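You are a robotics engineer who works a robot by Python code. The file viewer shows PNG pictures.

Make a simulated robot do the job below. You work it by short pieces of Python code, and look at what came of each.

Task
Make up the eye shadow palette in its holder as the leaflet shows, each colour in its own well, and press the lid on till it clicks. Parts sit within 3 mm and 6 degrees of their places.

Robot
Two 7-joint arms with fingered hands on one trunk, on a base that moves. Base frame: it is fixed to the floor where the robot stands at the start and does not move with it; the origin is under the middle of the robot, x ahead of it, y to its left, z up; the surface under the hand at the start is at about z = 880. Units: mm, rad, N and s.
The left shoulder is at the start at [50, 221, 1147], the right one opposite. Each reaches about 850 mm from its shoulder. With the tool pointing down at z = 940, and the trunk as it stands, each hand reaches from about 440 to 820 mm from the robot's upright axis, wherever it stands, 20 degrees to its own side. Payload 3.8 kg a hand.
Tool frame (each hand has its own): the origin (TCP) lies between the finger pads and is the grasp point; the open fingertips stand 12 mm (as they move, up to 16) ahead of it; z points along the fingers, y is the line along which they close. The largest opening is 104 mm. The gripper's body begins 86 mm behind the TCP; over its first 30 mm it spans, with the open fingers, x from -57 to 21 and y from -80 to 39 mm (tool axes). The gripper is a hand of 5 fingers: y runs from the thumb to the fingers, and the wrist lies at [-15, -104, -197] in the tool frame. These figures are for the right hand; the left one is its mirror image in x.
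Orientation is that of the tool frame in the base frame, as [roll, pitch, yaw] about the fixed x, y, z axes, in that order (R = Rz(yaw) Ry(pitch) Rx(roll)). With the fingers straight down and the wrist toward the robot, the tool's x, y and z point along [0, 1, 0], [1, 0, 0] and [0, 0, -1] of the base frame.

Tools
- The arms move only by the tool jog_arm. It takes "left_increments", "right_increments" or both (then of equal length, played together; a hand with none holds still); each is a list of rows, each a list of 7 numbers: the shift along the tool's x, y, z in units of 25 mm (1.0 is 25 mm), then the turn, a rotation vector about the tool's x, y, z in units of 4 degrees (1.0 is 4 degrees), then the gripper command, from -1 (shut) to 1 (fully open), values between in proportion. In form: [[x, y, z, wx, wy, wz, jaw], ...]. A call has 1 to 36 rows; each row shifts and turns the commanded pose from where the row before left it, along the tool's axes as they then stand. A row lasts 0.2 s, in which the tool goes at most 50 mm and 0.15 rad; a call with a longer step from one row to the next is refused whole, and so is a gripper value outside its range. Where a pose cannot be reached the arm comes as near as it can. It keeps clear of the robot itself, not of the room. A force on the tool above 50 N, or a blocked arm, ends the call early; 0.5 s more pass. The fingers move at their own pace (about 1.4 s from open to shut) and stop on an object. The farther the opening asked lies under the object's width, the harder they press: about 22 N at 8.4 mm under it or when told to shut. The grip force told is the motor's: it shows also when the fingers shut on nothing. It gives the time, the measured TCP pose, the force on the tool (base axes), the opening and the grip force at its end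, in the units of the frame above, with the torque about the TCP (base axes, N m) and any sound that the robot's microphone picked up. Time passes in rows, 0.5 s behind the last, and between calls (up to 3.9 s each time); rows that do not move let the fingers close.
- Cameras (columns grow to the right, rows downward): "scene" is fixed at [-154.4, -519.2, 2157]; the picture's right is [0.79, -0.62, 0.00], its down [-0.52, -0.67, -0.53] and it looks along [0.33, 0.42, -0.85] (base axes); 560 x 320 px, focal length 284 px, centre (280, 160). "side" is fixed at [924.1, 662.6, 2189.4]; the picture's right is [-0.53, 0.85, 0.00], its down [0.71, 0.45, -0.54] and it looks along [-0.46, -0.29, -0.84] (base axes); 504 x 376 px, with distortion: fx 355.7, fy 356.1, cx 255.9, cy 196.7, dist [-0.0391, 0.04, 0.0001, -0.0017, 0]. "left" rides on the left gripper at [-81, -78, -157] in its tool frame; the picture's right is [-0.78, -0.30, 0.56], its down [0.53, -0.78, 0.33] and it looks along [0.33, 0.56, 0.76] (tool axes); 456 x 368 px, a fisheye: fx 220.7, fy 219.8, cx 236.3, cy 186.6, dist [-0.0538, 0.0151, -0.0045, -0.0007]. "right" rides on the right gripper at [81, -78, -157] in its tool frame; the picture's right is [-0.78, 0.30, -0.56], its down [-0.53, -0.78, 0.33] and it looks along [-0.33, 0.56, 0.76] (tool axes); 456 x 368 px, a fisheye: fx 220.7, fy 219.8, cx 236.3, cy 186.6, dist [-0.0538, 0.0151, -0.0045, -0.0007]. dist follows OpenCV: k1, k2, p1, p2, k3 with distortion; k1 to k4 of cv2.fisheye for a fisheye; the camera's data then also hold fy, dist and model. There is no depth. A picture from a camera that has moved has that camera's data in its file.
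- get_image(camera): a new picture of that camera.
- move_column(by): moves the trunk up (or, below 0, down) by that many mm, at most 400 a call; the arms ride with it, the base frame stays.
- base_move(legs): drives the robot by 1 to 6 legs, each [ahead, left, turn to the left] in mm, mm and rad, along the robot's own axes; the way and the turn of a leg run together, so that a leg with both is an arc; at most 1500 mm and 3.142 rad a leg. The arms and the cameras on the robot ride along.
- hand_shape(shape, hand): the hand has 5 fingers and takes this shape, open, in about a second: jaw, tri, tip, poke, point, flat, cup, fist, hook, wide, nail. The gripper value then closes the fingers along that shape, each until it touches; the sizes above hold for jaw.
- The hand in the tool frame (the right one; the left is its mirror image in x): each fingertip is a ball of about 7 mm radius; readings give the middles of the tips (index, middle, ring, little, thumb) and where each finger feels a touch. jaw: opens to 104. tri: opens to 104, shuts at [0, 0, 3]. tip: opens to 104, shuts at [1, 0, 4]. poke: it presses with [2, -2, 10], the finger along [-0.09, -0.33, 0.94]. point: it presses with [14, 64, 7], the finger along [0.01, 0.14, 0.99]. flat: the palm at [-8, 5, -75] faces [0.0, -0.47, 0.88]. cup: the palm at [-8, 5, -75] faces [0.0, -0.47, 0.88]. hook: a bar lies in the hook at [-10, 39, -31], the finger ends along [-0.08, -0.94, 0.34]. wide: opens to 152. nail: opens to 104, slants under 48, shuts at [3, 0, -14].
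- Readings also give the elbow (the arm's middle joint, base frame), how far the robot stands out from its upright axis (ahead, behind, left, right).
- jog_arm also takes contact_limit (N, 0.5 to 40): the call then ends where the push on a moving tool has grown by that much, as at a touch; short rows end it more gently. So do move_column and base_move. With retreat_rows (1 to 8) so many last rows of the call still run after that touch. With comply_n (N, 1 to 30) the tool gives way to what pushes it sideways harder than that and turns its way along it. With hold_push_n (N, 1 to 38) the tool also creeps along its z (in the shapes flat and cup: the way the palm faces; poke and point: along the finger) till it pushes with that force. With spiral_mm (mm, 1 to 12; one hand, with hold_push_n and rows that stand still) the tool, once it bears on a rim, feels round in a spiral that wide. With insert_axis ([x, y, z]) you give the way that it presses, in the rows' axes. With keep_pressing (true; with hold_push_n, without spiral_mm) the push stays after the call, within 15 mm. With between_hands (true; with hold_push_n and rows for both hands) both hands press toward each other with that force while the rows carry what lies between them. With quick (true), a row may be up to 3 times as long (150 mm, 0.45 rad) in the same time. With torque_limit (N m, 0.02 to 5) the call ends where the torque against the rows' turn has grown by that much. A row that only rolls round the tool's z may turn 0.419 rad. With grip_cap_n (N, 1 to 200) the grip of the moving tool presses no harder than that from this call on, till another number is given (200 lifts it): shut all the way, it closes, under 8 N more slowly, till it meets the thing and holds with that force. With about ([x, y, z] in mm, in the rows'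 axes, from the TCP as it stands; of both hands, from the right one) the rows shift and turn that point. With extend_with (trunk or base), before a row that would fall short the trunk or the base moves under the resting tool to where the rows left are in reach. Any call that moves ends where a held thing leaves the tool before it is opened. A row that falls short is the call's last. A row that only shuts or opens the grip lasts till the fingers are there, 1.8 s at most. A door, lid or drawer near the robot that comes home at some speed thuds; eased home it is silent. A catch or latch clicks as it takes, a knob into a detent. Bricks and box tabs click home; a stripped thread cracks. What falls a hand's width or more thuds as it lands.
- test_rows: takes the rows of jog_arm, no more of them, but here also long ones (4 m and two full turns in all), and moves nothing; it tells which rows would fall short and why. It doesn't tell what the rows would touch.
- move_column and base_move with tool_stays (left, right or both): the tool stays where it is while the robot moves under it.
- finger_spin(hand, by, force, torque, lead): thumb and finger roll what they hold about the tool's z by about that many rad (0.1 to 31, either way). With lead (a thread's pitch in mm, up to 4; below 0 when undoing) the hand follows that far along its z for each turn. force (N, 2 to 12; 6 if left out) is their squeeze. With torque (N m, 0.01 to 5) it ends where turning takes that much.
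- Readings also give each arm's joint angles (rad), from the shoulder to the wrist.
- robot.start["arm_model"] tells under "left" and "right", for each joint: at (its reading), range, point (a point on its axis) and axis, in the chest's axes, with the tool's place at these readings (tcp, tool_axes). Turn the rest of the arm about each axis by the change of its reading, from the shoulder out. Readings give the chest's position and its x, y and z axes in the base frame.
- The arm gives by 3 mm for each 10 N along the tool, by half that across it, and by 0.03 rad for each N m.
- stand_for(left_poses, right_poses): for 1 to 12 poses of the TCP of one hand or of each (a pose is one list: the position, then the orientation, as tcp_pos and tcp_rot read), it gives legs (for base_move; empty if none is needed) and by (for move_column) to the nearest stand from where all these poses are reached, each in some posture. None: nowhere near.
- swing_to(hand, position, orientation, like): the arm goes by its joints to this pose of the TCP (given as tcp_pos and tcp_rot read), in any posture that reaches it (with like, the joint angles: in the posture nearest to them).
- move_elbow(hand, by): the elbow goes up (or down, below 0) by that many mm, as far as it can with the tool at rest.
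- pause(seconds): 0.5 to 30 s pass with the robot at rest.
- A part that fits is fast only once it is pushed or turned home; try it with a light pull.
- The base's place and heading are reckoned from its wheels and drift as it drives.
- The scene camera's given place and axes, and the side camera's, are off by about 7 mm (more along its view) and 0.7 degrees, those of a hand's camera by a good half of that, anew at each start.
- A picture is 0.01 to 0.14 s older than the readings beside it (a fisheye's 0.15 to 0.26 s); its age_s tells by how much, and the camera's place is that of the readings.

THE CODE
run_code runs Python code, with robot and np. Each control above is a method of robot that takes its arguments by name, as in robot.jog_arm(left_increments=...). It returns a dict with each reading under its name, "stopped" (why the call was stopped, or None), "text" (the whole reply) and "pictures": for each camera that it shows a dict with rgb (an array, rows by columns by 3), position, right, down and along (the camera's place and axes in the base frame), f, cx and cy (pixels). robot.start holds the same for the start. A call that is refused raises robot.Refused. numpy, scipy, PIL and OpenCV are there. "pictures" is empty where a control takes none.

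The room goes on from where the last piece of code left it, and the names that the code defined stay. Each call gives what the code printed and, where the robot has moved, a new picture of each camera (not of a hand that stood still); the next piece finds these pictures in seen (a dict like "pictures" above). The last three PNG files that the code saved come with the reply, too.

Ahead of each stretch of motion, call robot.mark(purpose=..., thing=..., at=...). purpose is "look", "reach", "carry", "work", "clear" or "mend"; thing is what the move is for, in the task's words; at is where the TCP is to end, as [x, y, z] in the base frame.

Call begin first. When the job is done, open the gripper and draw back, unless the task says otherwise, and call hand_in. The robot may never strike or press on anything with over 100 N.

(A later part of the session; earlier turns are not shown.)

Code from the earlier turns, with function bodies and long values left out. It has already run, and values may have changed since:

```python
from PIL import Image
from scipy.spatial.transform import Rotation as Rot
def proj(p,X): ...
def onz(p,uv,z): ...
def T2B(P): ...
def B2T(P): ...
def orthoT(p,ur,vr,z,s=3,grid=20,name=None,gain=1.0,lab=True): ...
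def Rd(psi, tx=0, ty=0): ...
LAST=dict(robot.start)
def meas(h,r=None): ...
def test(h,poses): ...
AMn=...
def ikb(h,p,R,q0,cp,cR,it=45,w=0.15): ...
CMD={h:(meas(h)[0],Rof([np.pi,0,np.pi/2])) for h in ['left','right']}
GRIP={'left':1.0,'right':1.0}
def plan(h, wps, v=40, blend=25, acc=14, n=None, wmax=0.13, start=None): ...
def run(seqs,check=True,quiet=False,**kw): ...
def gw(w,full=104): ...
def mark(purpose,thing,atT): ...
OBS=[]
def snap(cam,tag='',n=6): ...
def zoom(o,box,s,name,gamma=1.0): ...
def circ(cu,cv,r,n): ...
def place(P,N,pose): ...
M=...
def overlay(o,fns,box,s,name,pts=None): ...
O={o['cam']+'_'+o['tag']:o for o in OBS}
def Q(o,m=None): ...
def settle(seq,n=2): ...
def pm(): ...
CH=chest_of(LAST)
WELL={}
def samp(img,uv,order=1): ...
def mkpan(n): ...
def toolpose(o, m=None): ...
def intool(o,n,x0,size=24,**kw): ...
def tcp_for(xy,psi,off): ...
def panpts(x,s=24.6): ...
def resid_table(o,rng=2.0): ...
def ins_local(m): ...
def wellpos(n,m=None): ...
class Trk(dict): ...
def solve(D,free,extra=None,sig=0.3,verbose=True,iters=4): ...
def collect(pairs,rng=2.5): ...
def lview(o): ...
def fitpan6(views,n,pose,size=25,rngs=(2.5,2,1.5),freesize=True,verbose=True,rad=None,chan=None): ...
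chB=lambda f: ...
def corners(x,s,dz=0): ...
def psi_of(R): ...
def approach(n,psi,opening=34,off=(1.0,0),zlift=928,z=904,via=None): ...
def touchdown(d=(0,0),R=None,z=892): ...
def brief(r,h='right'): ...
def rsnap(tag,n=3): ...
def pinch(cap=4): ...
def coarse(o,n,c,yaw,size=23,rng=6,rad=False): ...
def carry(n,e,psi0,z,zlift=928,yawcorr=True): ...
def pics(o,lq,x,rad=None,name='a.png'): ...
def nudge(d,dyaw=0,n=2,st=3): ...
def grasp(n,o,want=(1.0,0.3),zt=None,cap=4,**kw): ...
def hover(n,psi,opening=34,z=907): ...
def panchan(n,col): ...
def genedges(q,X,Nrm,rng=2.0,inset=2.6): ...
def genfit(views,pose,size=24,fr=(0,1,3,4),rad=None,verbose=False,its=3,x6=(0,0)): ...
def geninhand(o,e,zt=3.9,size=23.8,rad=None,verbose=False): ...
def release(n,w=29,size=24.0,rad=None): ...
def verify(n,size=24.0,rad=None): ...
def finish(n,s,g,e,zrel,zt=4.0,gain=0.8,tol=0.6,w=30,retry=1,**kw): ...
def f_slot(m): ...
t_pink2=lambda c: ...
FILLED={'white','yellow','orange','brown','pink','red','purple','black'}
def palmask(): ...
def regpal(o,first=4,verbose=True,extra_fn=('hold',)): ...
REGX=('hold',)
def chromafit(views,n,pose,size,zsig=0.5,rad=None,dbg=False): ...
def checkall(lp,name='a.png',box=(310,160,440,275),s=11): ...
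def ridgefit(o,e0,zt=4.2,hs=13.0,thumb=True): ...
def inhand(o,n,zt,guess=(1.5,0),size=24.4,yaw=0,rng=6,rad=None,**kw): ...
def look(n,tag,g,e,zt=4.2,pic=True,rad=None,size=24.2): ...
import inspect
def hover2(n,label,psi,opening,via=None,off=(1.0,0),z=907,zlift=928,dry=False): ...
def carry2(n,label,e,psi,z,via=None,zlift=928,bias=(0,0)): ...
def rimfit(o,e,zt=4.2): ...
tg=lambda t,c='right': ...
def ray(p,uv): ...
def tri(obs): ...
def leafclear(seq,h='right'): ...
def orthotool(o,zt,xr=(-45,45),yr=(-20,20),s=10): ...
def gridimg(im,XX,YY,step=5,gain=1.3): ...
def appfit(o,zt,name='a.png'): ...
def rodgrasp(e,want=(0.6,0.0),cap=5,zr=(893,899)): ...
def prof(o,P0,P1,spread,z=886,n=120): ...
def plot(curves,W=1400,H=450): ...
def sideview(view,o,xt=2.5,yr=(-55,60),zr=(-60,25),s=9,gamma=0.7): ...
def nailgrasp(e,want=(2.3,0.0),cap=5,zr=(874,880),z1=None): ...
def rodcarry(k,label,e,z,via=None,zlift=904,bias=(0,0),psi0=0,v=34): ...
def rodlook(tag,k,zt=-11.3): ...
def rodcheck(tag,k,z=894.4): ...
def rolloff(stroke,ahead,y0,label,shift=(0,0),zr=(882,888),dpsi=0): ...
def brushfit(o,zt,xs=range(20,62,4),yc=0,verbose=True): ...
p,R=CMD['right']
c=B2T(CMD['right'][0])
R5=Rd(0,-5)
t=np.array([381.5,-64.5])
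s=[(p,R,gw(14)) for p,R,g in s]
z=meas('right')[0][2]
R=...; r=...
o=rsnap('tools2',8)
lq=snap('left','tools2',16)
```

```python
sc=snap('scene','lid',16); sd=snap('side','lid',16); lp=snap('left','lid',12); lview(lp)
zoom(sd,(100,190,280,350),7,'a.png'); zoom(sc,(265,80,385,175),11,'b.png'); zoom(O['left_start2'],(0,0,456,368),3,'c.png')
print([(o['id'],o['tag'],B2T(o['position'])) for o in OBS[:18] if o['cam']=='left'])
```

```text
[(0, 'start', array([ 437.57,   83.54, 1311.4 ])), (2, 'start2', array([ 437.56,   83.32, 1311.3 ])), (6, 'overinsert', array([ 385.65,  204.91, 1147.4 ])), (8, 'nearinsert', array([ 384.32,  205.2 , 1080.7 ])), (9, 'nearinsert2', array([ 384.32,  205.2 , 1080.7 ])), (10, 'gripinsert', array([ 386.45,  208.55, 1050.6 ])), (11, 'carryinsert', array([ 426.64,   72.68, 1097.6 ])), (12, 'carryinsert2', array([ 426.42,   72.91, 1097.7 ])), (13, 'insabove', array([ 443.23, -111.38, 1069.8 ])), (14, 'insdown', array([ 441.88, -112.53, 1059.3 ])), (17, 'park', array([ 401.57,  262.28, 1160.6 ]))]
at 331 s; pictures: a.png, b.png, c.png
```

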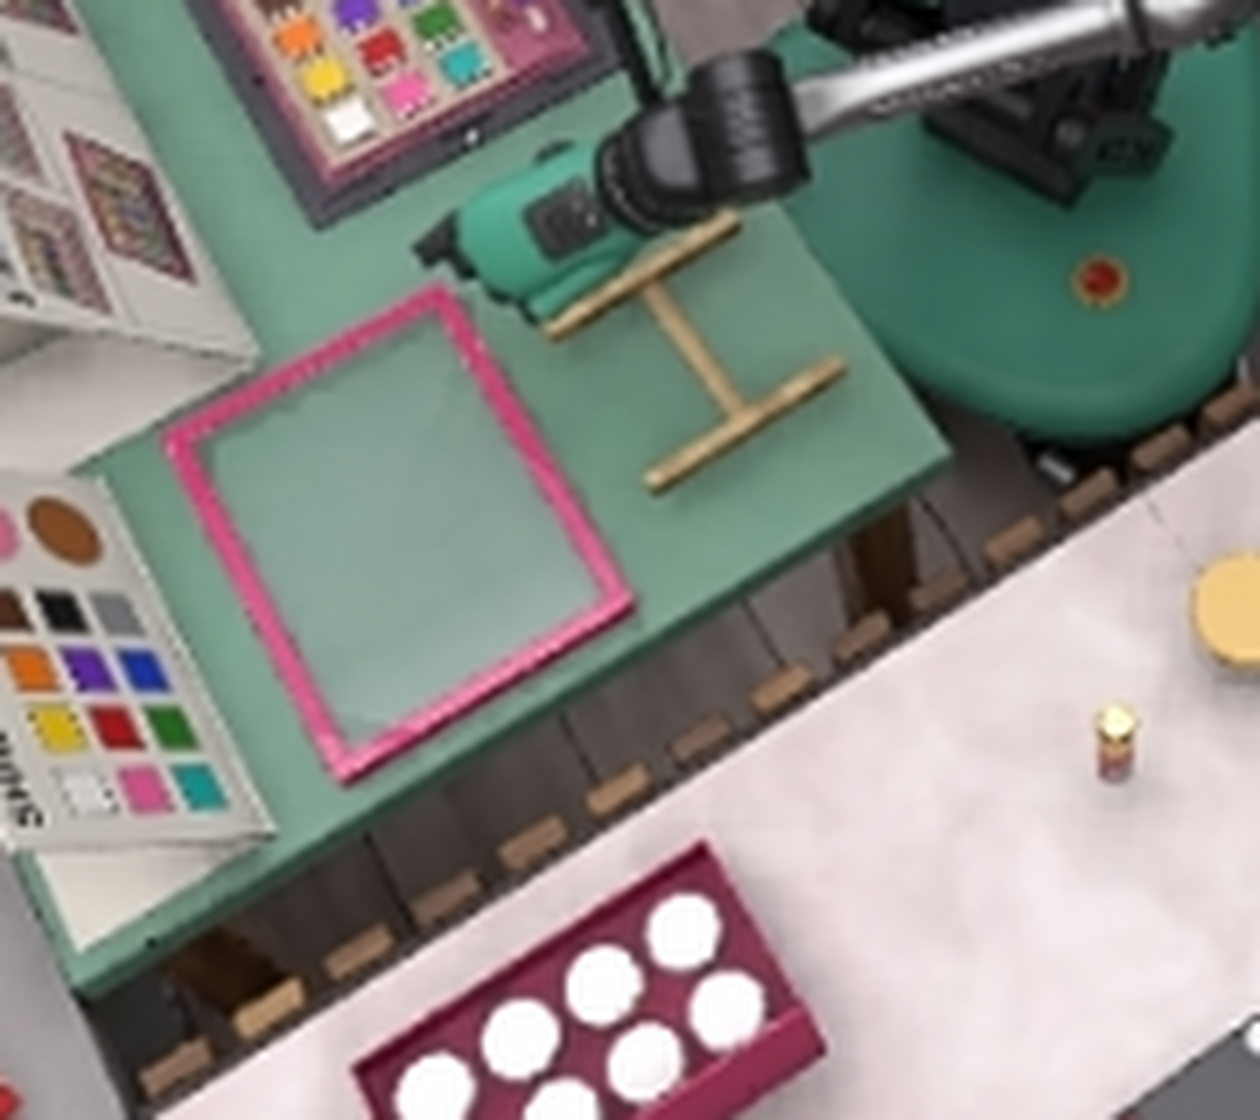

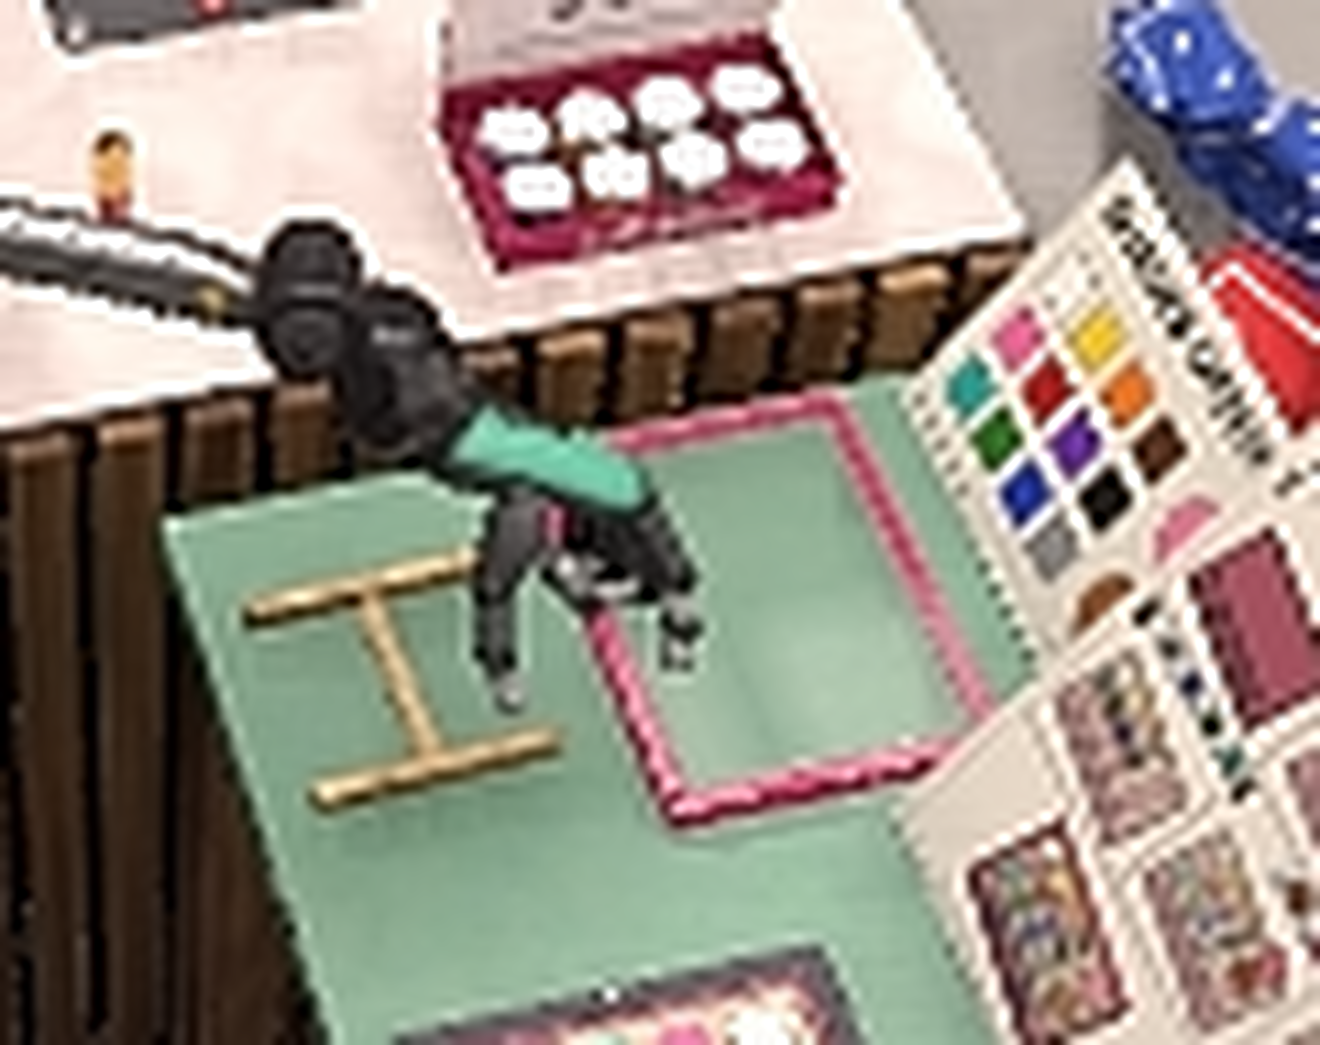

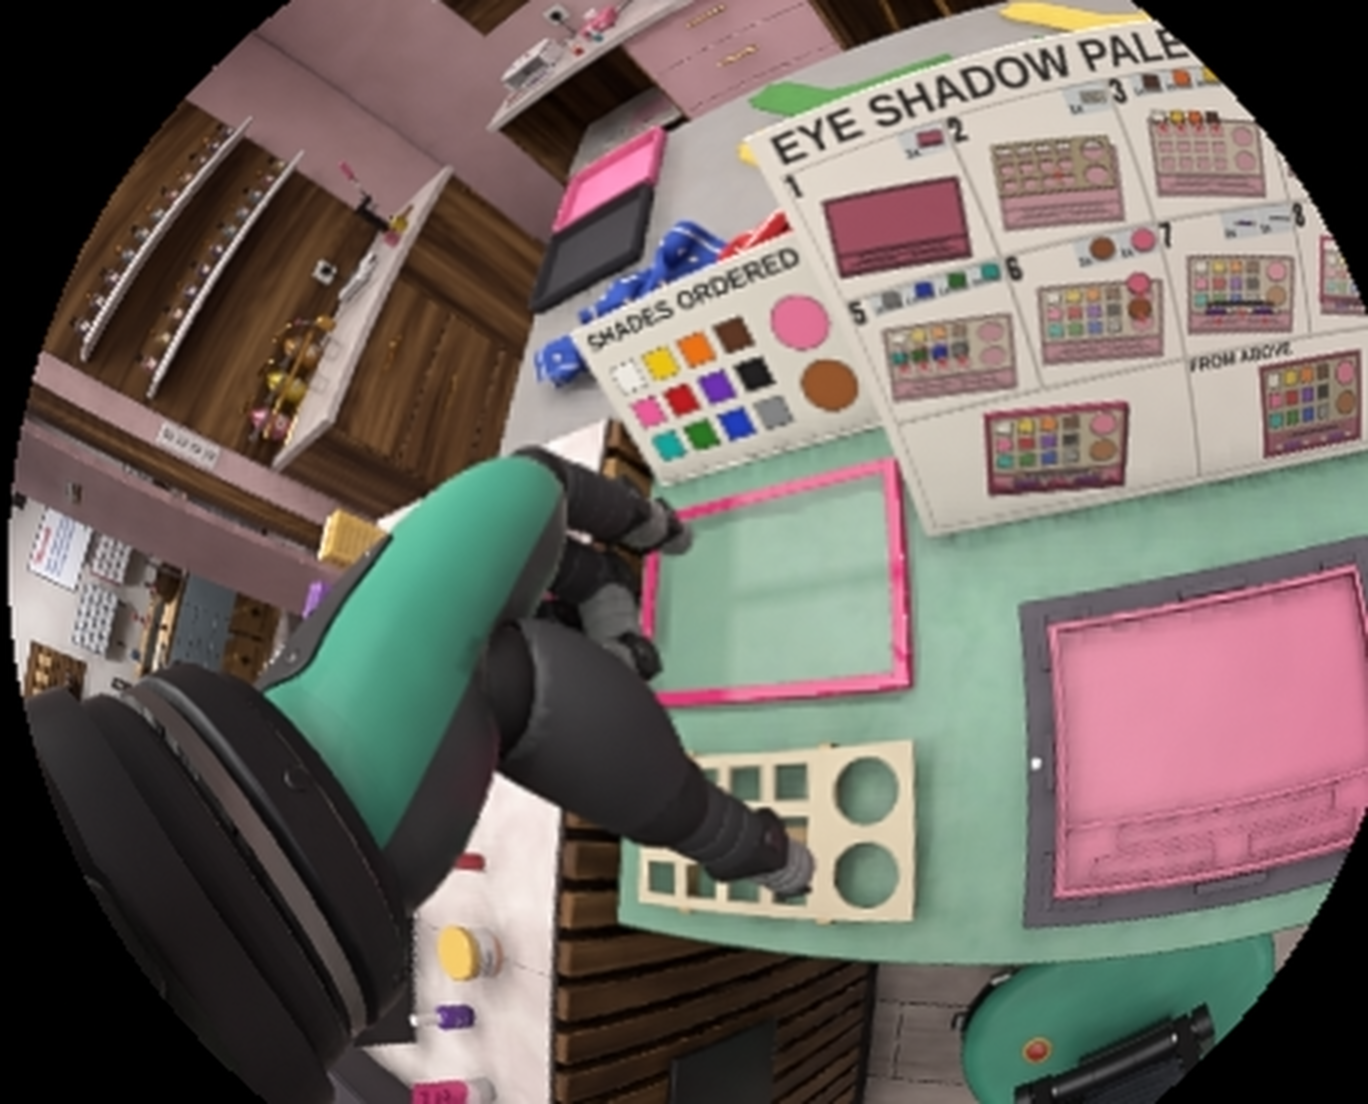

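```python
S=lambda x,y:(100+x/7-0.43,190+y/7-0.43); C=lambda x,y:(265+x/11-0.45,80+y/11-0.45); L2=lambda x,y:(x/3-0.33,y/3-0.33)
print('counter far corner',tri([(sd,S(150,1118)),(sc,C(1030,232)),(O['left_start2'],L2(606,420))]))
print('box near corner',tri([(sd,S(705,843)),(sc,C(485,225))]))
print('table corner',tri([(sd,S(948,457)),(sc,C(165,520))]))
print('leaflet left bottom',tri([(sd,S(262,357)),(sc,C(895,805)),(O['left_start2'],L2(930,534))]))
print('card left bottom',tri([(sd,S(275,830)),(sc,C(897,380)),(O['left_start2'],L2(663,484))]))
for z in (900,950): print(z,[B2T(onz(Q(sd),np.array(S(*p)),z)) for p in ((700,812),(1000,606),(400,975))],[B2T(onz(Q(sc),np.array(C(*p)),z)) for p in ((0,430),(500,335),(900,255))])
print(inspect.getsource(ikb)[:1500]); print(LAST['left_joint angles'],LAST['right_joint angles'],LAST['chest position'],LAST['trunk travel left (down, up)'])
print([ (j['range']) for j in robot.start['arm_model']['left']['joints']] if 'joints' in robot.start['arm_model']['left'] else robot.start['arm_model']['left'])
```

```text
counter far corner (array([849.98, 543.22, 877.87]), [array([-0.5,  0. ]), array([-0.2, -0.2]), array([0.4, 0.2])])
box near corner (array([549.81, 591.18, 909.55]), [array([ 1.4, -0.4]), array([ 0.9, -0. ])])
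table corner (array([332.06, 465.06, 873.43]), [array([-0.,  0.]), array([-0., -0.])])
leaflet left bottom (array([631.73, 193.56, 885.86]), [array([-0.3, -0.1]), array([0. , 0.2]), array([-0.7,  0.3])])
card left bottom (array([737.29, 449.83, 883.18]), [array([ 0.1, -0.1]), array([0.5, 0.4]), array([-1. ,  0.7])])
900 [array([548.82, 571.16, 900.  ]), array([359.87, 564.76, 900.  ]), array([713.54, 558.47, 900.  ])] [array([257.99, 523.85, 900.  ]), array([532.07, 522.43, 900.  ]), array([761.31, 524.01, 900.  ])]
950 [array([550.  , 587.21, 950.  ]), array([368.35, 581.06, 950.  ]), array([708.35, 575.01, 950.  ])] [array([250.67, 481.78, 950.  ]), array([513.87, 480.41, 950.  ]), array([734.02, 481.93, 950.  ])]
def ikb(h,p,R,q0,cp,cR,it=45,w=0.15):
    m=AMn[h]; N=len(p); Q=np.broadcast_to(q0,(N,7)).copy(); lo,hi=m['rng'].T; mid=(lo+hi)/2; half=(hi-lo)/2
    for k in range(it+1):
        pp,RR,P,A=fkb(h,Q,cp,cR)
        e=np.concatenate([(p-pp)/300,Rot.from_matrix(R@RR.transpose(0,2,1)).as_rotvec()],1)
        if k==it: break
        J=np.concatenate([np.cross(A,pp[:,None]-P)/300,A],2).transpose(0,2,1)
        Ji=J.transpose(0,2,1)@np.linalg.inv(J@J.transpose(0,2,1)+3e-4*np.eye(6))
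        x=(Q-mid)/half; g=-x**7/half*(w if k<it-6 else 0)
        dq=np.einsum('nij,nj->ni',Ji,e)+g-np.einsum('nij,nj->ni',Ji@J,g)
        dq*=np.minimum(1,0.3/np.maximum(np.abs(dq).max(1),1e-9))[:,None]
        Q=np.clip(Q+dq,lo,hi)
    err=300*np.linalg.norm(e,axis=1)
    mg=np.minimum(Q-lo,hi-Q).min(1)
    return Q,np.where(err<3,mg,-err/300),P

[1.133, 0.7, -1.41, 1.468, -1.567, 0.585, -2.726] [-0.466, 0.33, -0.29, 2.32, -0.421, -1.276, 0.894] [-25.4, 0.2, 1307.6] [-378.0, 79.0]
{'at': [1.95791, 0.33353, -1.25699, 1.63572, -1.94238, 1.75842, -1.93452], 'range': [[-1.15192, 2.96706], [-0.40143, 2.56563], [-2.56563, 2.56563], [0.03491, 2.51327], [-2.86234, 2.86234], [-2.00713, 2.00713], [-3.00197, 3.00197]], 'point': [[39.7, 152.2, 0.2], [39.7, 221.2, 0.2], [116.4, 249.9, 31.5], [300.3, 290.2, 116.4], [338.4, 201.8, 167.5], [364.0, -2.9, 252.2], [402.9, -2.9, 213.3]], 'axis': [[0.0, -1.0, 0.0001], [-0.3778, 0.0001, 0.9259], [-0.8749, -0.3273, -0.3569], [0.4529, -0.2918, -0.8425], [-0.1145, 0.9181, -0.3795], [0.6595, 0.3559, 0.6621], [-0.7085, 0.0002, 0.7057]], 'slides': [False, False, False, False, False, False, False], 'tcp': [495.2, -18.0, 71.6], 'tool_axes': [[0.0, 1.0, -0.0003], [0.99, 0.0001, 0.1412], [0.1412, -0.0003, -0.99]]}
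at 331 s; pictures: none, as the robot has not moved
```

```python
cp=np.array(LAST['chest position']); cR=CH[1]; qL0=np.array(LAST['left_joint angles']); qR0=np.array(LAST['right_joint angles'])
def mg(h,P,psi=0,dz=0,tx=0,ty=0):
    Qq,m,Pj=ikb(h,np.array([T2B(p) for p in P]),np.array([Rd(psi,tx,ty)]*len(P)),qL0 if h=='left' else qR0,cp+[0,0,dz],cR,it=90); return np.round(m,2),np.round(Qq[:,3],2)
for dz in (0,-50,-100,-150):
    for du in (-45,-20):
        print(dz,du,'L',mg('left',[(610+du,456.3,892),(463+du,121,905),(463,110,915)],dz=dz),'R',mg('right',[(610+du,204.3,892),(463+du,-131,905),(463,-120,915)],dz=dz))
for du in (-45,-30,-20):
    print(du,test('left',[(T2B([540,400,950]),Rd(0)),(T2B([610+du,462,920]),Rd(0)),(T2B([610+du,462,891]),Rd(0))])['text'][:600])
print(test('right',[(T2B([500,100,950]),Rd(0)),(T2B([590,198,920]),Rd(0)),(T2B([590,198,891]),Rd(0))])['text'][:600])
r=robot.stand_for(left_poses=[list(T2B(p))+list(Rot.from_matrix(Rd(0)).as_euler('xyz')) for p in ((590,462,891),(443,121,903))],right_poses=[list(T2B(p))+list(Rot.from_matrix(Rd(0)).as_euler('xyz')) for p in ((590,198,891),(443,-131,903))]); print(r['text'] if r else r)
```

```text
0 -45 L (array([-0.59,  0.27,  0.39]), array([0.38, 1.74, 1.55])) R (array([0.38, 0.17, 0.28]), array([1.03, 2.34, 2.23]))
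0 -20 L (array([-0.7 ,  0.32,  0.39]), array([0.21, 1.63, 1.55])) R (array([0.36, 0.24, 0.28]), array([0.89, 2.27, 2.23]))
-50 -45 L (array([-0.62,  0.38,  0.48]), array([0.29, 1.83, 1.64])) R (array([0.39, 0.06, 0.18]), array([1.15, 2.46, 2.33]))
-50 -20 L (array([-0.58,  0.42,  0.48]), array([0.33, 1.73, 1.64])) R (array([0.38, 0.13, 0.18]), array([1.03, 2.38, 2.33]))
-100 -45 L (array([-0.41,  0.49,  0.58]), array([0.57, 1.9 , 1.71])) R (array([ 0.4 , -0.05,  0.11]), array([1.24, 2.51, 2.41]))
-100 -20 L (array([-0.61,  0.53,  0.58]), array([0.23, 1.79, 1.71])) R (array([0.39, 0.05, 0.11]), array([1.13, 2.47, 2.41]))
-150 -45 L (array([-0.31,  0.57,  0.69]), array([0.69, 1.94, 1.74])) R (array([ 0.36, -0.15,  0.06]), array([1.3 , 2.51, 2.45]))
-150 -20 L (array([-0.53,  0.64,  0.69]), array([0.31, 1.83, 1.74])) R (array([ 0.39, -0.02,  0.06]), array([1.19, 2.51, 2.45]))
-45 left hand would fall short: row 2, 3 (row 2: joint 7 at its end (1 is at the shoulder); short by 69.0 mm and 0.0 rad; the last pose is in reach with the trunk moved by -150.0 mm; with extend_with the robot looks for a place from which the rows are in reach)
left fingertips at the last pose, as now bent (base frame): [[741.0, 176.0, 888.0], [704.0, 202.0, 938.0], [708.0, 218.0, 947.0], [712.0, 229.0, 953.0], [667.0, 209.0, 888.0]]
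-30 left hand would fall short: row 2, 3 (row 2: joint 7 at its end (1 is at the shoulder); short by 75.0 mm and 0.0 rad; the last pose is in reach with the trunk moved by -200.0 mm; with extend_with the robot looks for a place from which the rows are in reach)
left fingertips at the last pose, as now bent (base frame): [[754.0, 170.0, 888.0], [718.0, 196.0, 938.0], [721.0, 212.0, 947.0], [725.0, 223.0, 953.0], [680.0, 203.0, 888.0]]
-20 left hand would fall short: row 2, 3 (row 2: joint 7 at its end (1 is at the shoulder); short by 81.0 mm and 0.0 rad; the last pose is in reach with the trunk moved by -200.0 mm; with extend_with the robot looks for a place from which the rows are in reach)
left fingertips at the last pose, as now bent (base frame): [[763.0, 166.0, 888.0], [727.0, 192.0, 939.0], [731.0, 208.0, 947.0], [735.0, 219.0, 953.0], [689.0, 199.0, 888.0]]
every row is in reach
right fingertips at the last pose, as now bent (base frame): [[633.0, -59.0, 902.0], [611.0, -63.0, 936.0], [602.0, -76.0, 944.0], [597.0, -86.0, 951.0], [606.0, -47.0, 904.0]]
legs: [[75.0, 75.0, 0.0], [0.0, 0.0, -0.262]]
by: -100.0
at 331 s; pictures: scene, side
```

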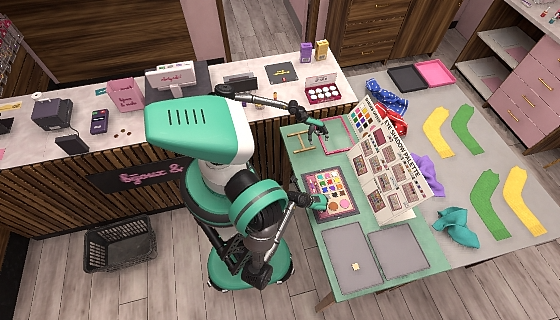

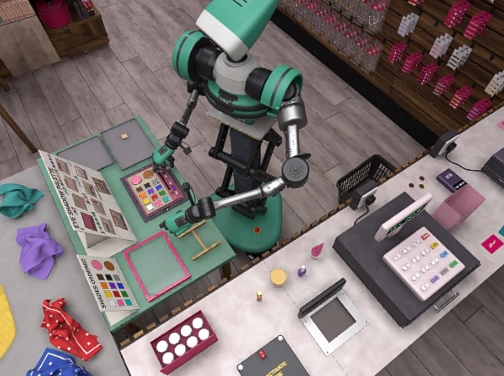

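```python
rng_=np.random.default_rng(0)
def glob(h,P,R,dz=0,N=120):
    lo,hi=AMn[h]['rng'].T; q0=lo+(hi-lo)*rng_.random((N,7))
    Qq,m,Pj=ikb(h,np.array([T2B(P)]*N),np.array([R]*N),q0,cp+[0,0,dz],cR,it=120)
    k=np.argsort(-m); out=[]
    for i in k:
        if m[i]<0.02 and out: break
        if all(np.abs(Qq[i]-q).max()>0.9 for q,_,_ in out): out.append((Qq[i],m[i],B2T(Pj[i,3])))
    return out
for dz in (0,-50,-100):
    for P in ((585,456.3,892),):
        print('dz',dz,P)
        for q,m,el in glob('left',P,Rd(0),dz): print('  ',np.round(q,2),'%.2f'%m,np.round(el))
print('final')
for q,m,el in glob('left',(443,121,903),Rd(0),0): print('  ',np.round(q,2),'%.2f'%m,np.round(el))
sh=B2T(cp+cR@[39.7,221.2,0.2]); print('left shoulder',sh); 
p,R=T2B((585,456.3,892)),Rd(0); print('wrist dist',np.linalg.norm(B2T(p+R@[15,-104,-197])-sh))
m=robot.start['arm_model']['left']; Pp=np.array(m['point']); print(np.linalg.norm(np.diff(Pp,axis=0),axis=1),np.linalg.norm(Pp[3]-Pp[1]),np.linalg.norm(Pp[5]-Pp[3]))
```

```text
dz 0 (585, 456.3, 892)
   [ 1.2   0.01  0.15  0.1   0.25 -0.72 -0.66] -0.10 [ 178.  328. 1223.]
dz -50 (585, 456.3, 892)
   [ 1.24  0.04 -0.33  0.16  0.65 -0.8  -0.57] -0.06 [ 182.  325. 1184.]
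dz -100 (585, 456.3, 892)
   [ 1.31 -0.05  0.7   0.23 -0.3  -0.92 -0.66] -0.02 [ 185.  328. 1147.]
final
   [ 1.04  0.35 -1.55  1.63  0.48 -1.07  1.08] 0.75 [ 117.  372. 1159.]
   [ 1.47  0.25 -2.05  1.63 -2.48  0.86 -1.67] 0.38 [ 166.  366. 1260.]
left shoulder [ -76.63  208.21 1307.1 ]
wrist dist 654.0121959904608
[ 69.    87.67 206.52 108.98 223.01  55.01] 293.5571494615657 329.25209186882927
at 331 s; pictures: none, as the robot has not moved
```

```python
def pose6(P,R): return [float(x) for x in list(T2B(P))+list(Rot.from_matrix(R).as_euler('xyz'))]
for dl,dr in ((-45,-20),(-35,-20),(-50,-15)):
    r=robot.stand_for(left_poses=[pose6(p,Rd(0)) for p in ((610+dl,462,891),(463+dl,121,903))],right_poses=[pose6(p,Rd(0)) for p in ((610+dr,198,891),(463+dr,-131,903))]); print(dl,dr,r['text'] if r else r)
print(robot.start['chest position'],robot.start['chest axes'])
qLb=np.array([1.2,0.1,-0.8,0.7,0.8,-0.8,0.0])
def chest(dz,bx=0,by=0,th=0):
    c0=np.array(robot.start['chest position']); f=-dz/(cp[2]-c0[2]); c=cp+f*(c0-cp); Rz=Rot.from_euler('z',th,degrees=True).as_matrix()
    R0=np.array(robot.start['chest axes']).T; Rc=Rot.from_rotvec(f*Rot.from_matrix(R0@cR.T).as_rotvec()).as_matrix()@cR
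    return Rz@c+[bx,by,0],Rz@Rc
def mg2(ch,dl,dr):
    PL=[(610+dl,462,891),(610+dl,456,925),(463+dl,121,903),(463,105,915)]; PR=[(610+dr,198,891),(610+dr,204,925),(463+dr,-131,903),(463,-115,915)]
    a=ikb('left',np.array([T2B(p) for p in PL]),np.array([Rd(0)]*4),qLb,ch[0],ch[1],it=100); b=ikb('right',np.array([T2B(p) for p in PR]),np.array([Rd(0)]*4),qR0,ch[0],ch[1],it=100)
    return np.round(a[1],2),np.round(a[0][0,3],2),np.round(b[1],2),np.round(b[0][0,3],2)
for dz in (-50,-70,-90,-110):
    for dl,dr in ((-45,-20),(-25,-20)): print('dz',dz,dl,dr,mg2(chest(dz),dl,dr))
for dz,bx,by,th in ((0,0,0,-12),(-50,0,0,-10),(-70,0,0,-8),(0,40,50,-12),(0,50,60,-10),(0,30,80,-5)):
    print((dz,bx,by,th),mg2(chest(dz,bx,by,th),-22,-22))
```

```text
-45 -20 legs: [[150.0, 75.0, 0.0]]
by: 0.0
-35 -20 legs: [[150.0, 75.0, 0.0]]
by: 0.0
-50 -15 legs: [[150.0, 75.0, 0.0]]
by: 0.0
[11.8, -1.0, 1151.9] [[0.99, 0.0, -0.1411], [0.0, 1.0, 0.0001], [0.1411, -0.0001, 0.99]]
dz -50 -45 -20 (array([0.53, 0.69, 0.64, 0.62]), np.float64(0.56), array([0.42, 0.41, 0.1 , 0.14]), np.float64(1.14))
dz -50 -25 -20 (array([-0.05,  0.39,  0.67,  0.62]), np.float64(0.33), array([0.42, 0.41, 0.1 , 0.14]), np.float64(1.14))
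dz -70 -45 -20 (array([0.67, 0.76, 0.59, 0.62]), np.float64(0.71), array([0.42, 0.41, 0.04, 0.09]), np.float64(1.21))
dz -70 -25 -20 (array([0.36, 0.56, 0.62, 0.62]), np.float64(0.39), array([0.42, 0.41, 0.04, 0.09]), np.float64(1.21))
dz -90 -45 -20 (array([0.76, 0.79, 0.55, 0.58]), np.float64(0.81), array([ 0.42,  0.42, -0.01,  0.05]), np.float64(1.27))
dz -90 -25 -20 (array([0.56, 0.68, 0.57, 0.58]), np.float64(0.59), array([ 0.42,  0.42, -0.01,  0.05]), np.float64(1.27))
dz -110 -45 -20 (array([0.8 , 0.82, 0.5 , 0.53]), np.float64(0.9), array([ 0.42,  0.36, -0.09,  0.01]), np.float64(1.33))
dz -110 -25 -20 (array([0.68, 0.73, 0.53, 0.53]), np.float64(0.71), array([ 0.42,  0.36, -0.09,  0.01]), np.float64(1.33))
(0, 0, 0, -12) (array([0.45, 0.67, 0.7 , 0.74]), np.float64(0.49), array([0.07, 0.13, 0.38, 0.43]), np.float64(0.38))
(-50, 0, 0, -10) (array([0.75, 0.86, 0.59, 0.62]), np.float64(0.78), array([0.27, 0.28, 0.21, 0.27]), np.float64(0.87))
(-70, 0, 0, -8) (array([0.78, 0.88, 0.57, 0.58]), np.float64(0.81), array([0.33, 0.33, 0.13, 0.2 ]), np.float64(1.01))
(0, 40, 50, -12) (array([0.91, 0.97, 0.67, 0.66]), np.float64(0.95), array([0.36, 0.37, 0.3 , 0.35]), np.float64(1.02))
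(0, 50, 60, -10) (array([0.89, 0.93, 0.66, 0.62]), np.float64(0.96), array([0.42, 0.42, 0.27, 0.3 ]), np.float64(1.15))
(0, 30, 80, -5) (array([0.47, 0.66, 0.55, 0.48]), np.float64(0.51), array([0.47, 0.47, 0.29, 0.33]), np.float64(1.17))
at 331 s; pictures: scene, side
```

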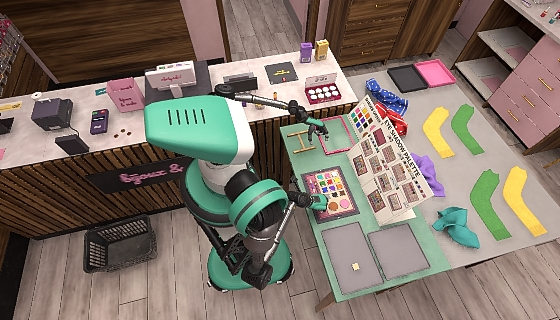

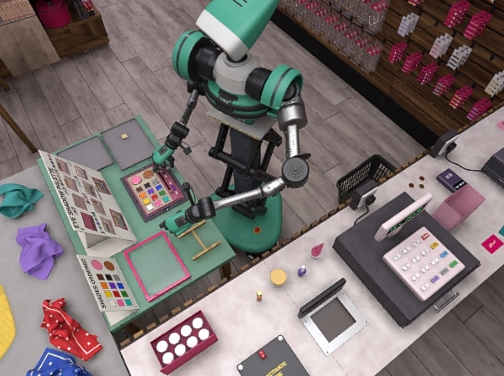

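```python
c=B2T(CMD['right'][0]); mark('clear','applicator',[415,-85,950])
s=plan('right',[([c[0],c[1],916],None,None),([415,-85,950],Rd(0),gw(68))],v=18,acc=6,blend=10)
s=[(p,R,GRIP['right'] if B2T(p)[2]<915 else g) for i,(p,R,g) in enumerate(s)]
r=run({'right':settle(s,3)},quiet=True); brief(r); print(r['right_fingertips'],r['right_tcp_rot'],Rot.from_matrix(CMD['right'][1]).as_euler('xyz'))
o=rsnap('final_in',12)
for f in (5,3): regpal(o,f,False,REGX)
lq=snap('left','final_in',16); lview(lq)
Image.fromarray(np.vstack([orthoT(Q(x),(378,425),(-110,100),894.4,s=8.5,grid=5,gain=1.2) for x in (o,lq)])).save('a.png')
checkall(lq,'b.png',box=(310,160,450,300),s=10)
c=proj(Q(o),T2B([463,-5,895])).astype(int); X=np.vstack([panpts([*wellpos(n),898,M['pyaw']],24.2) if n in WELL else place(*circ(0,0,22,40),[*wellpos(n),897.3,0])[0] for n in FILLED]); overlay(o,[],(20,50,280,280),6,'c.png',X);
```

```text
t 333.5 T [415.   -82.98 949.4 ] F [ 0.1   0.55 -0.09] w 67.4 touch None  []
[[1.0, 40.8, 1.0], [-8.2, -3.3, -47.0], [-24.7, -6.2, -54.8], [-36.3, -8.4, -62.0], [-1.3, -40.3, 0.0]] [3.14, -0.001, 1.15] [3.14 0.   1.15]
at 334 s; pictures: scene, right, side, a.png, b.png, c.png
```

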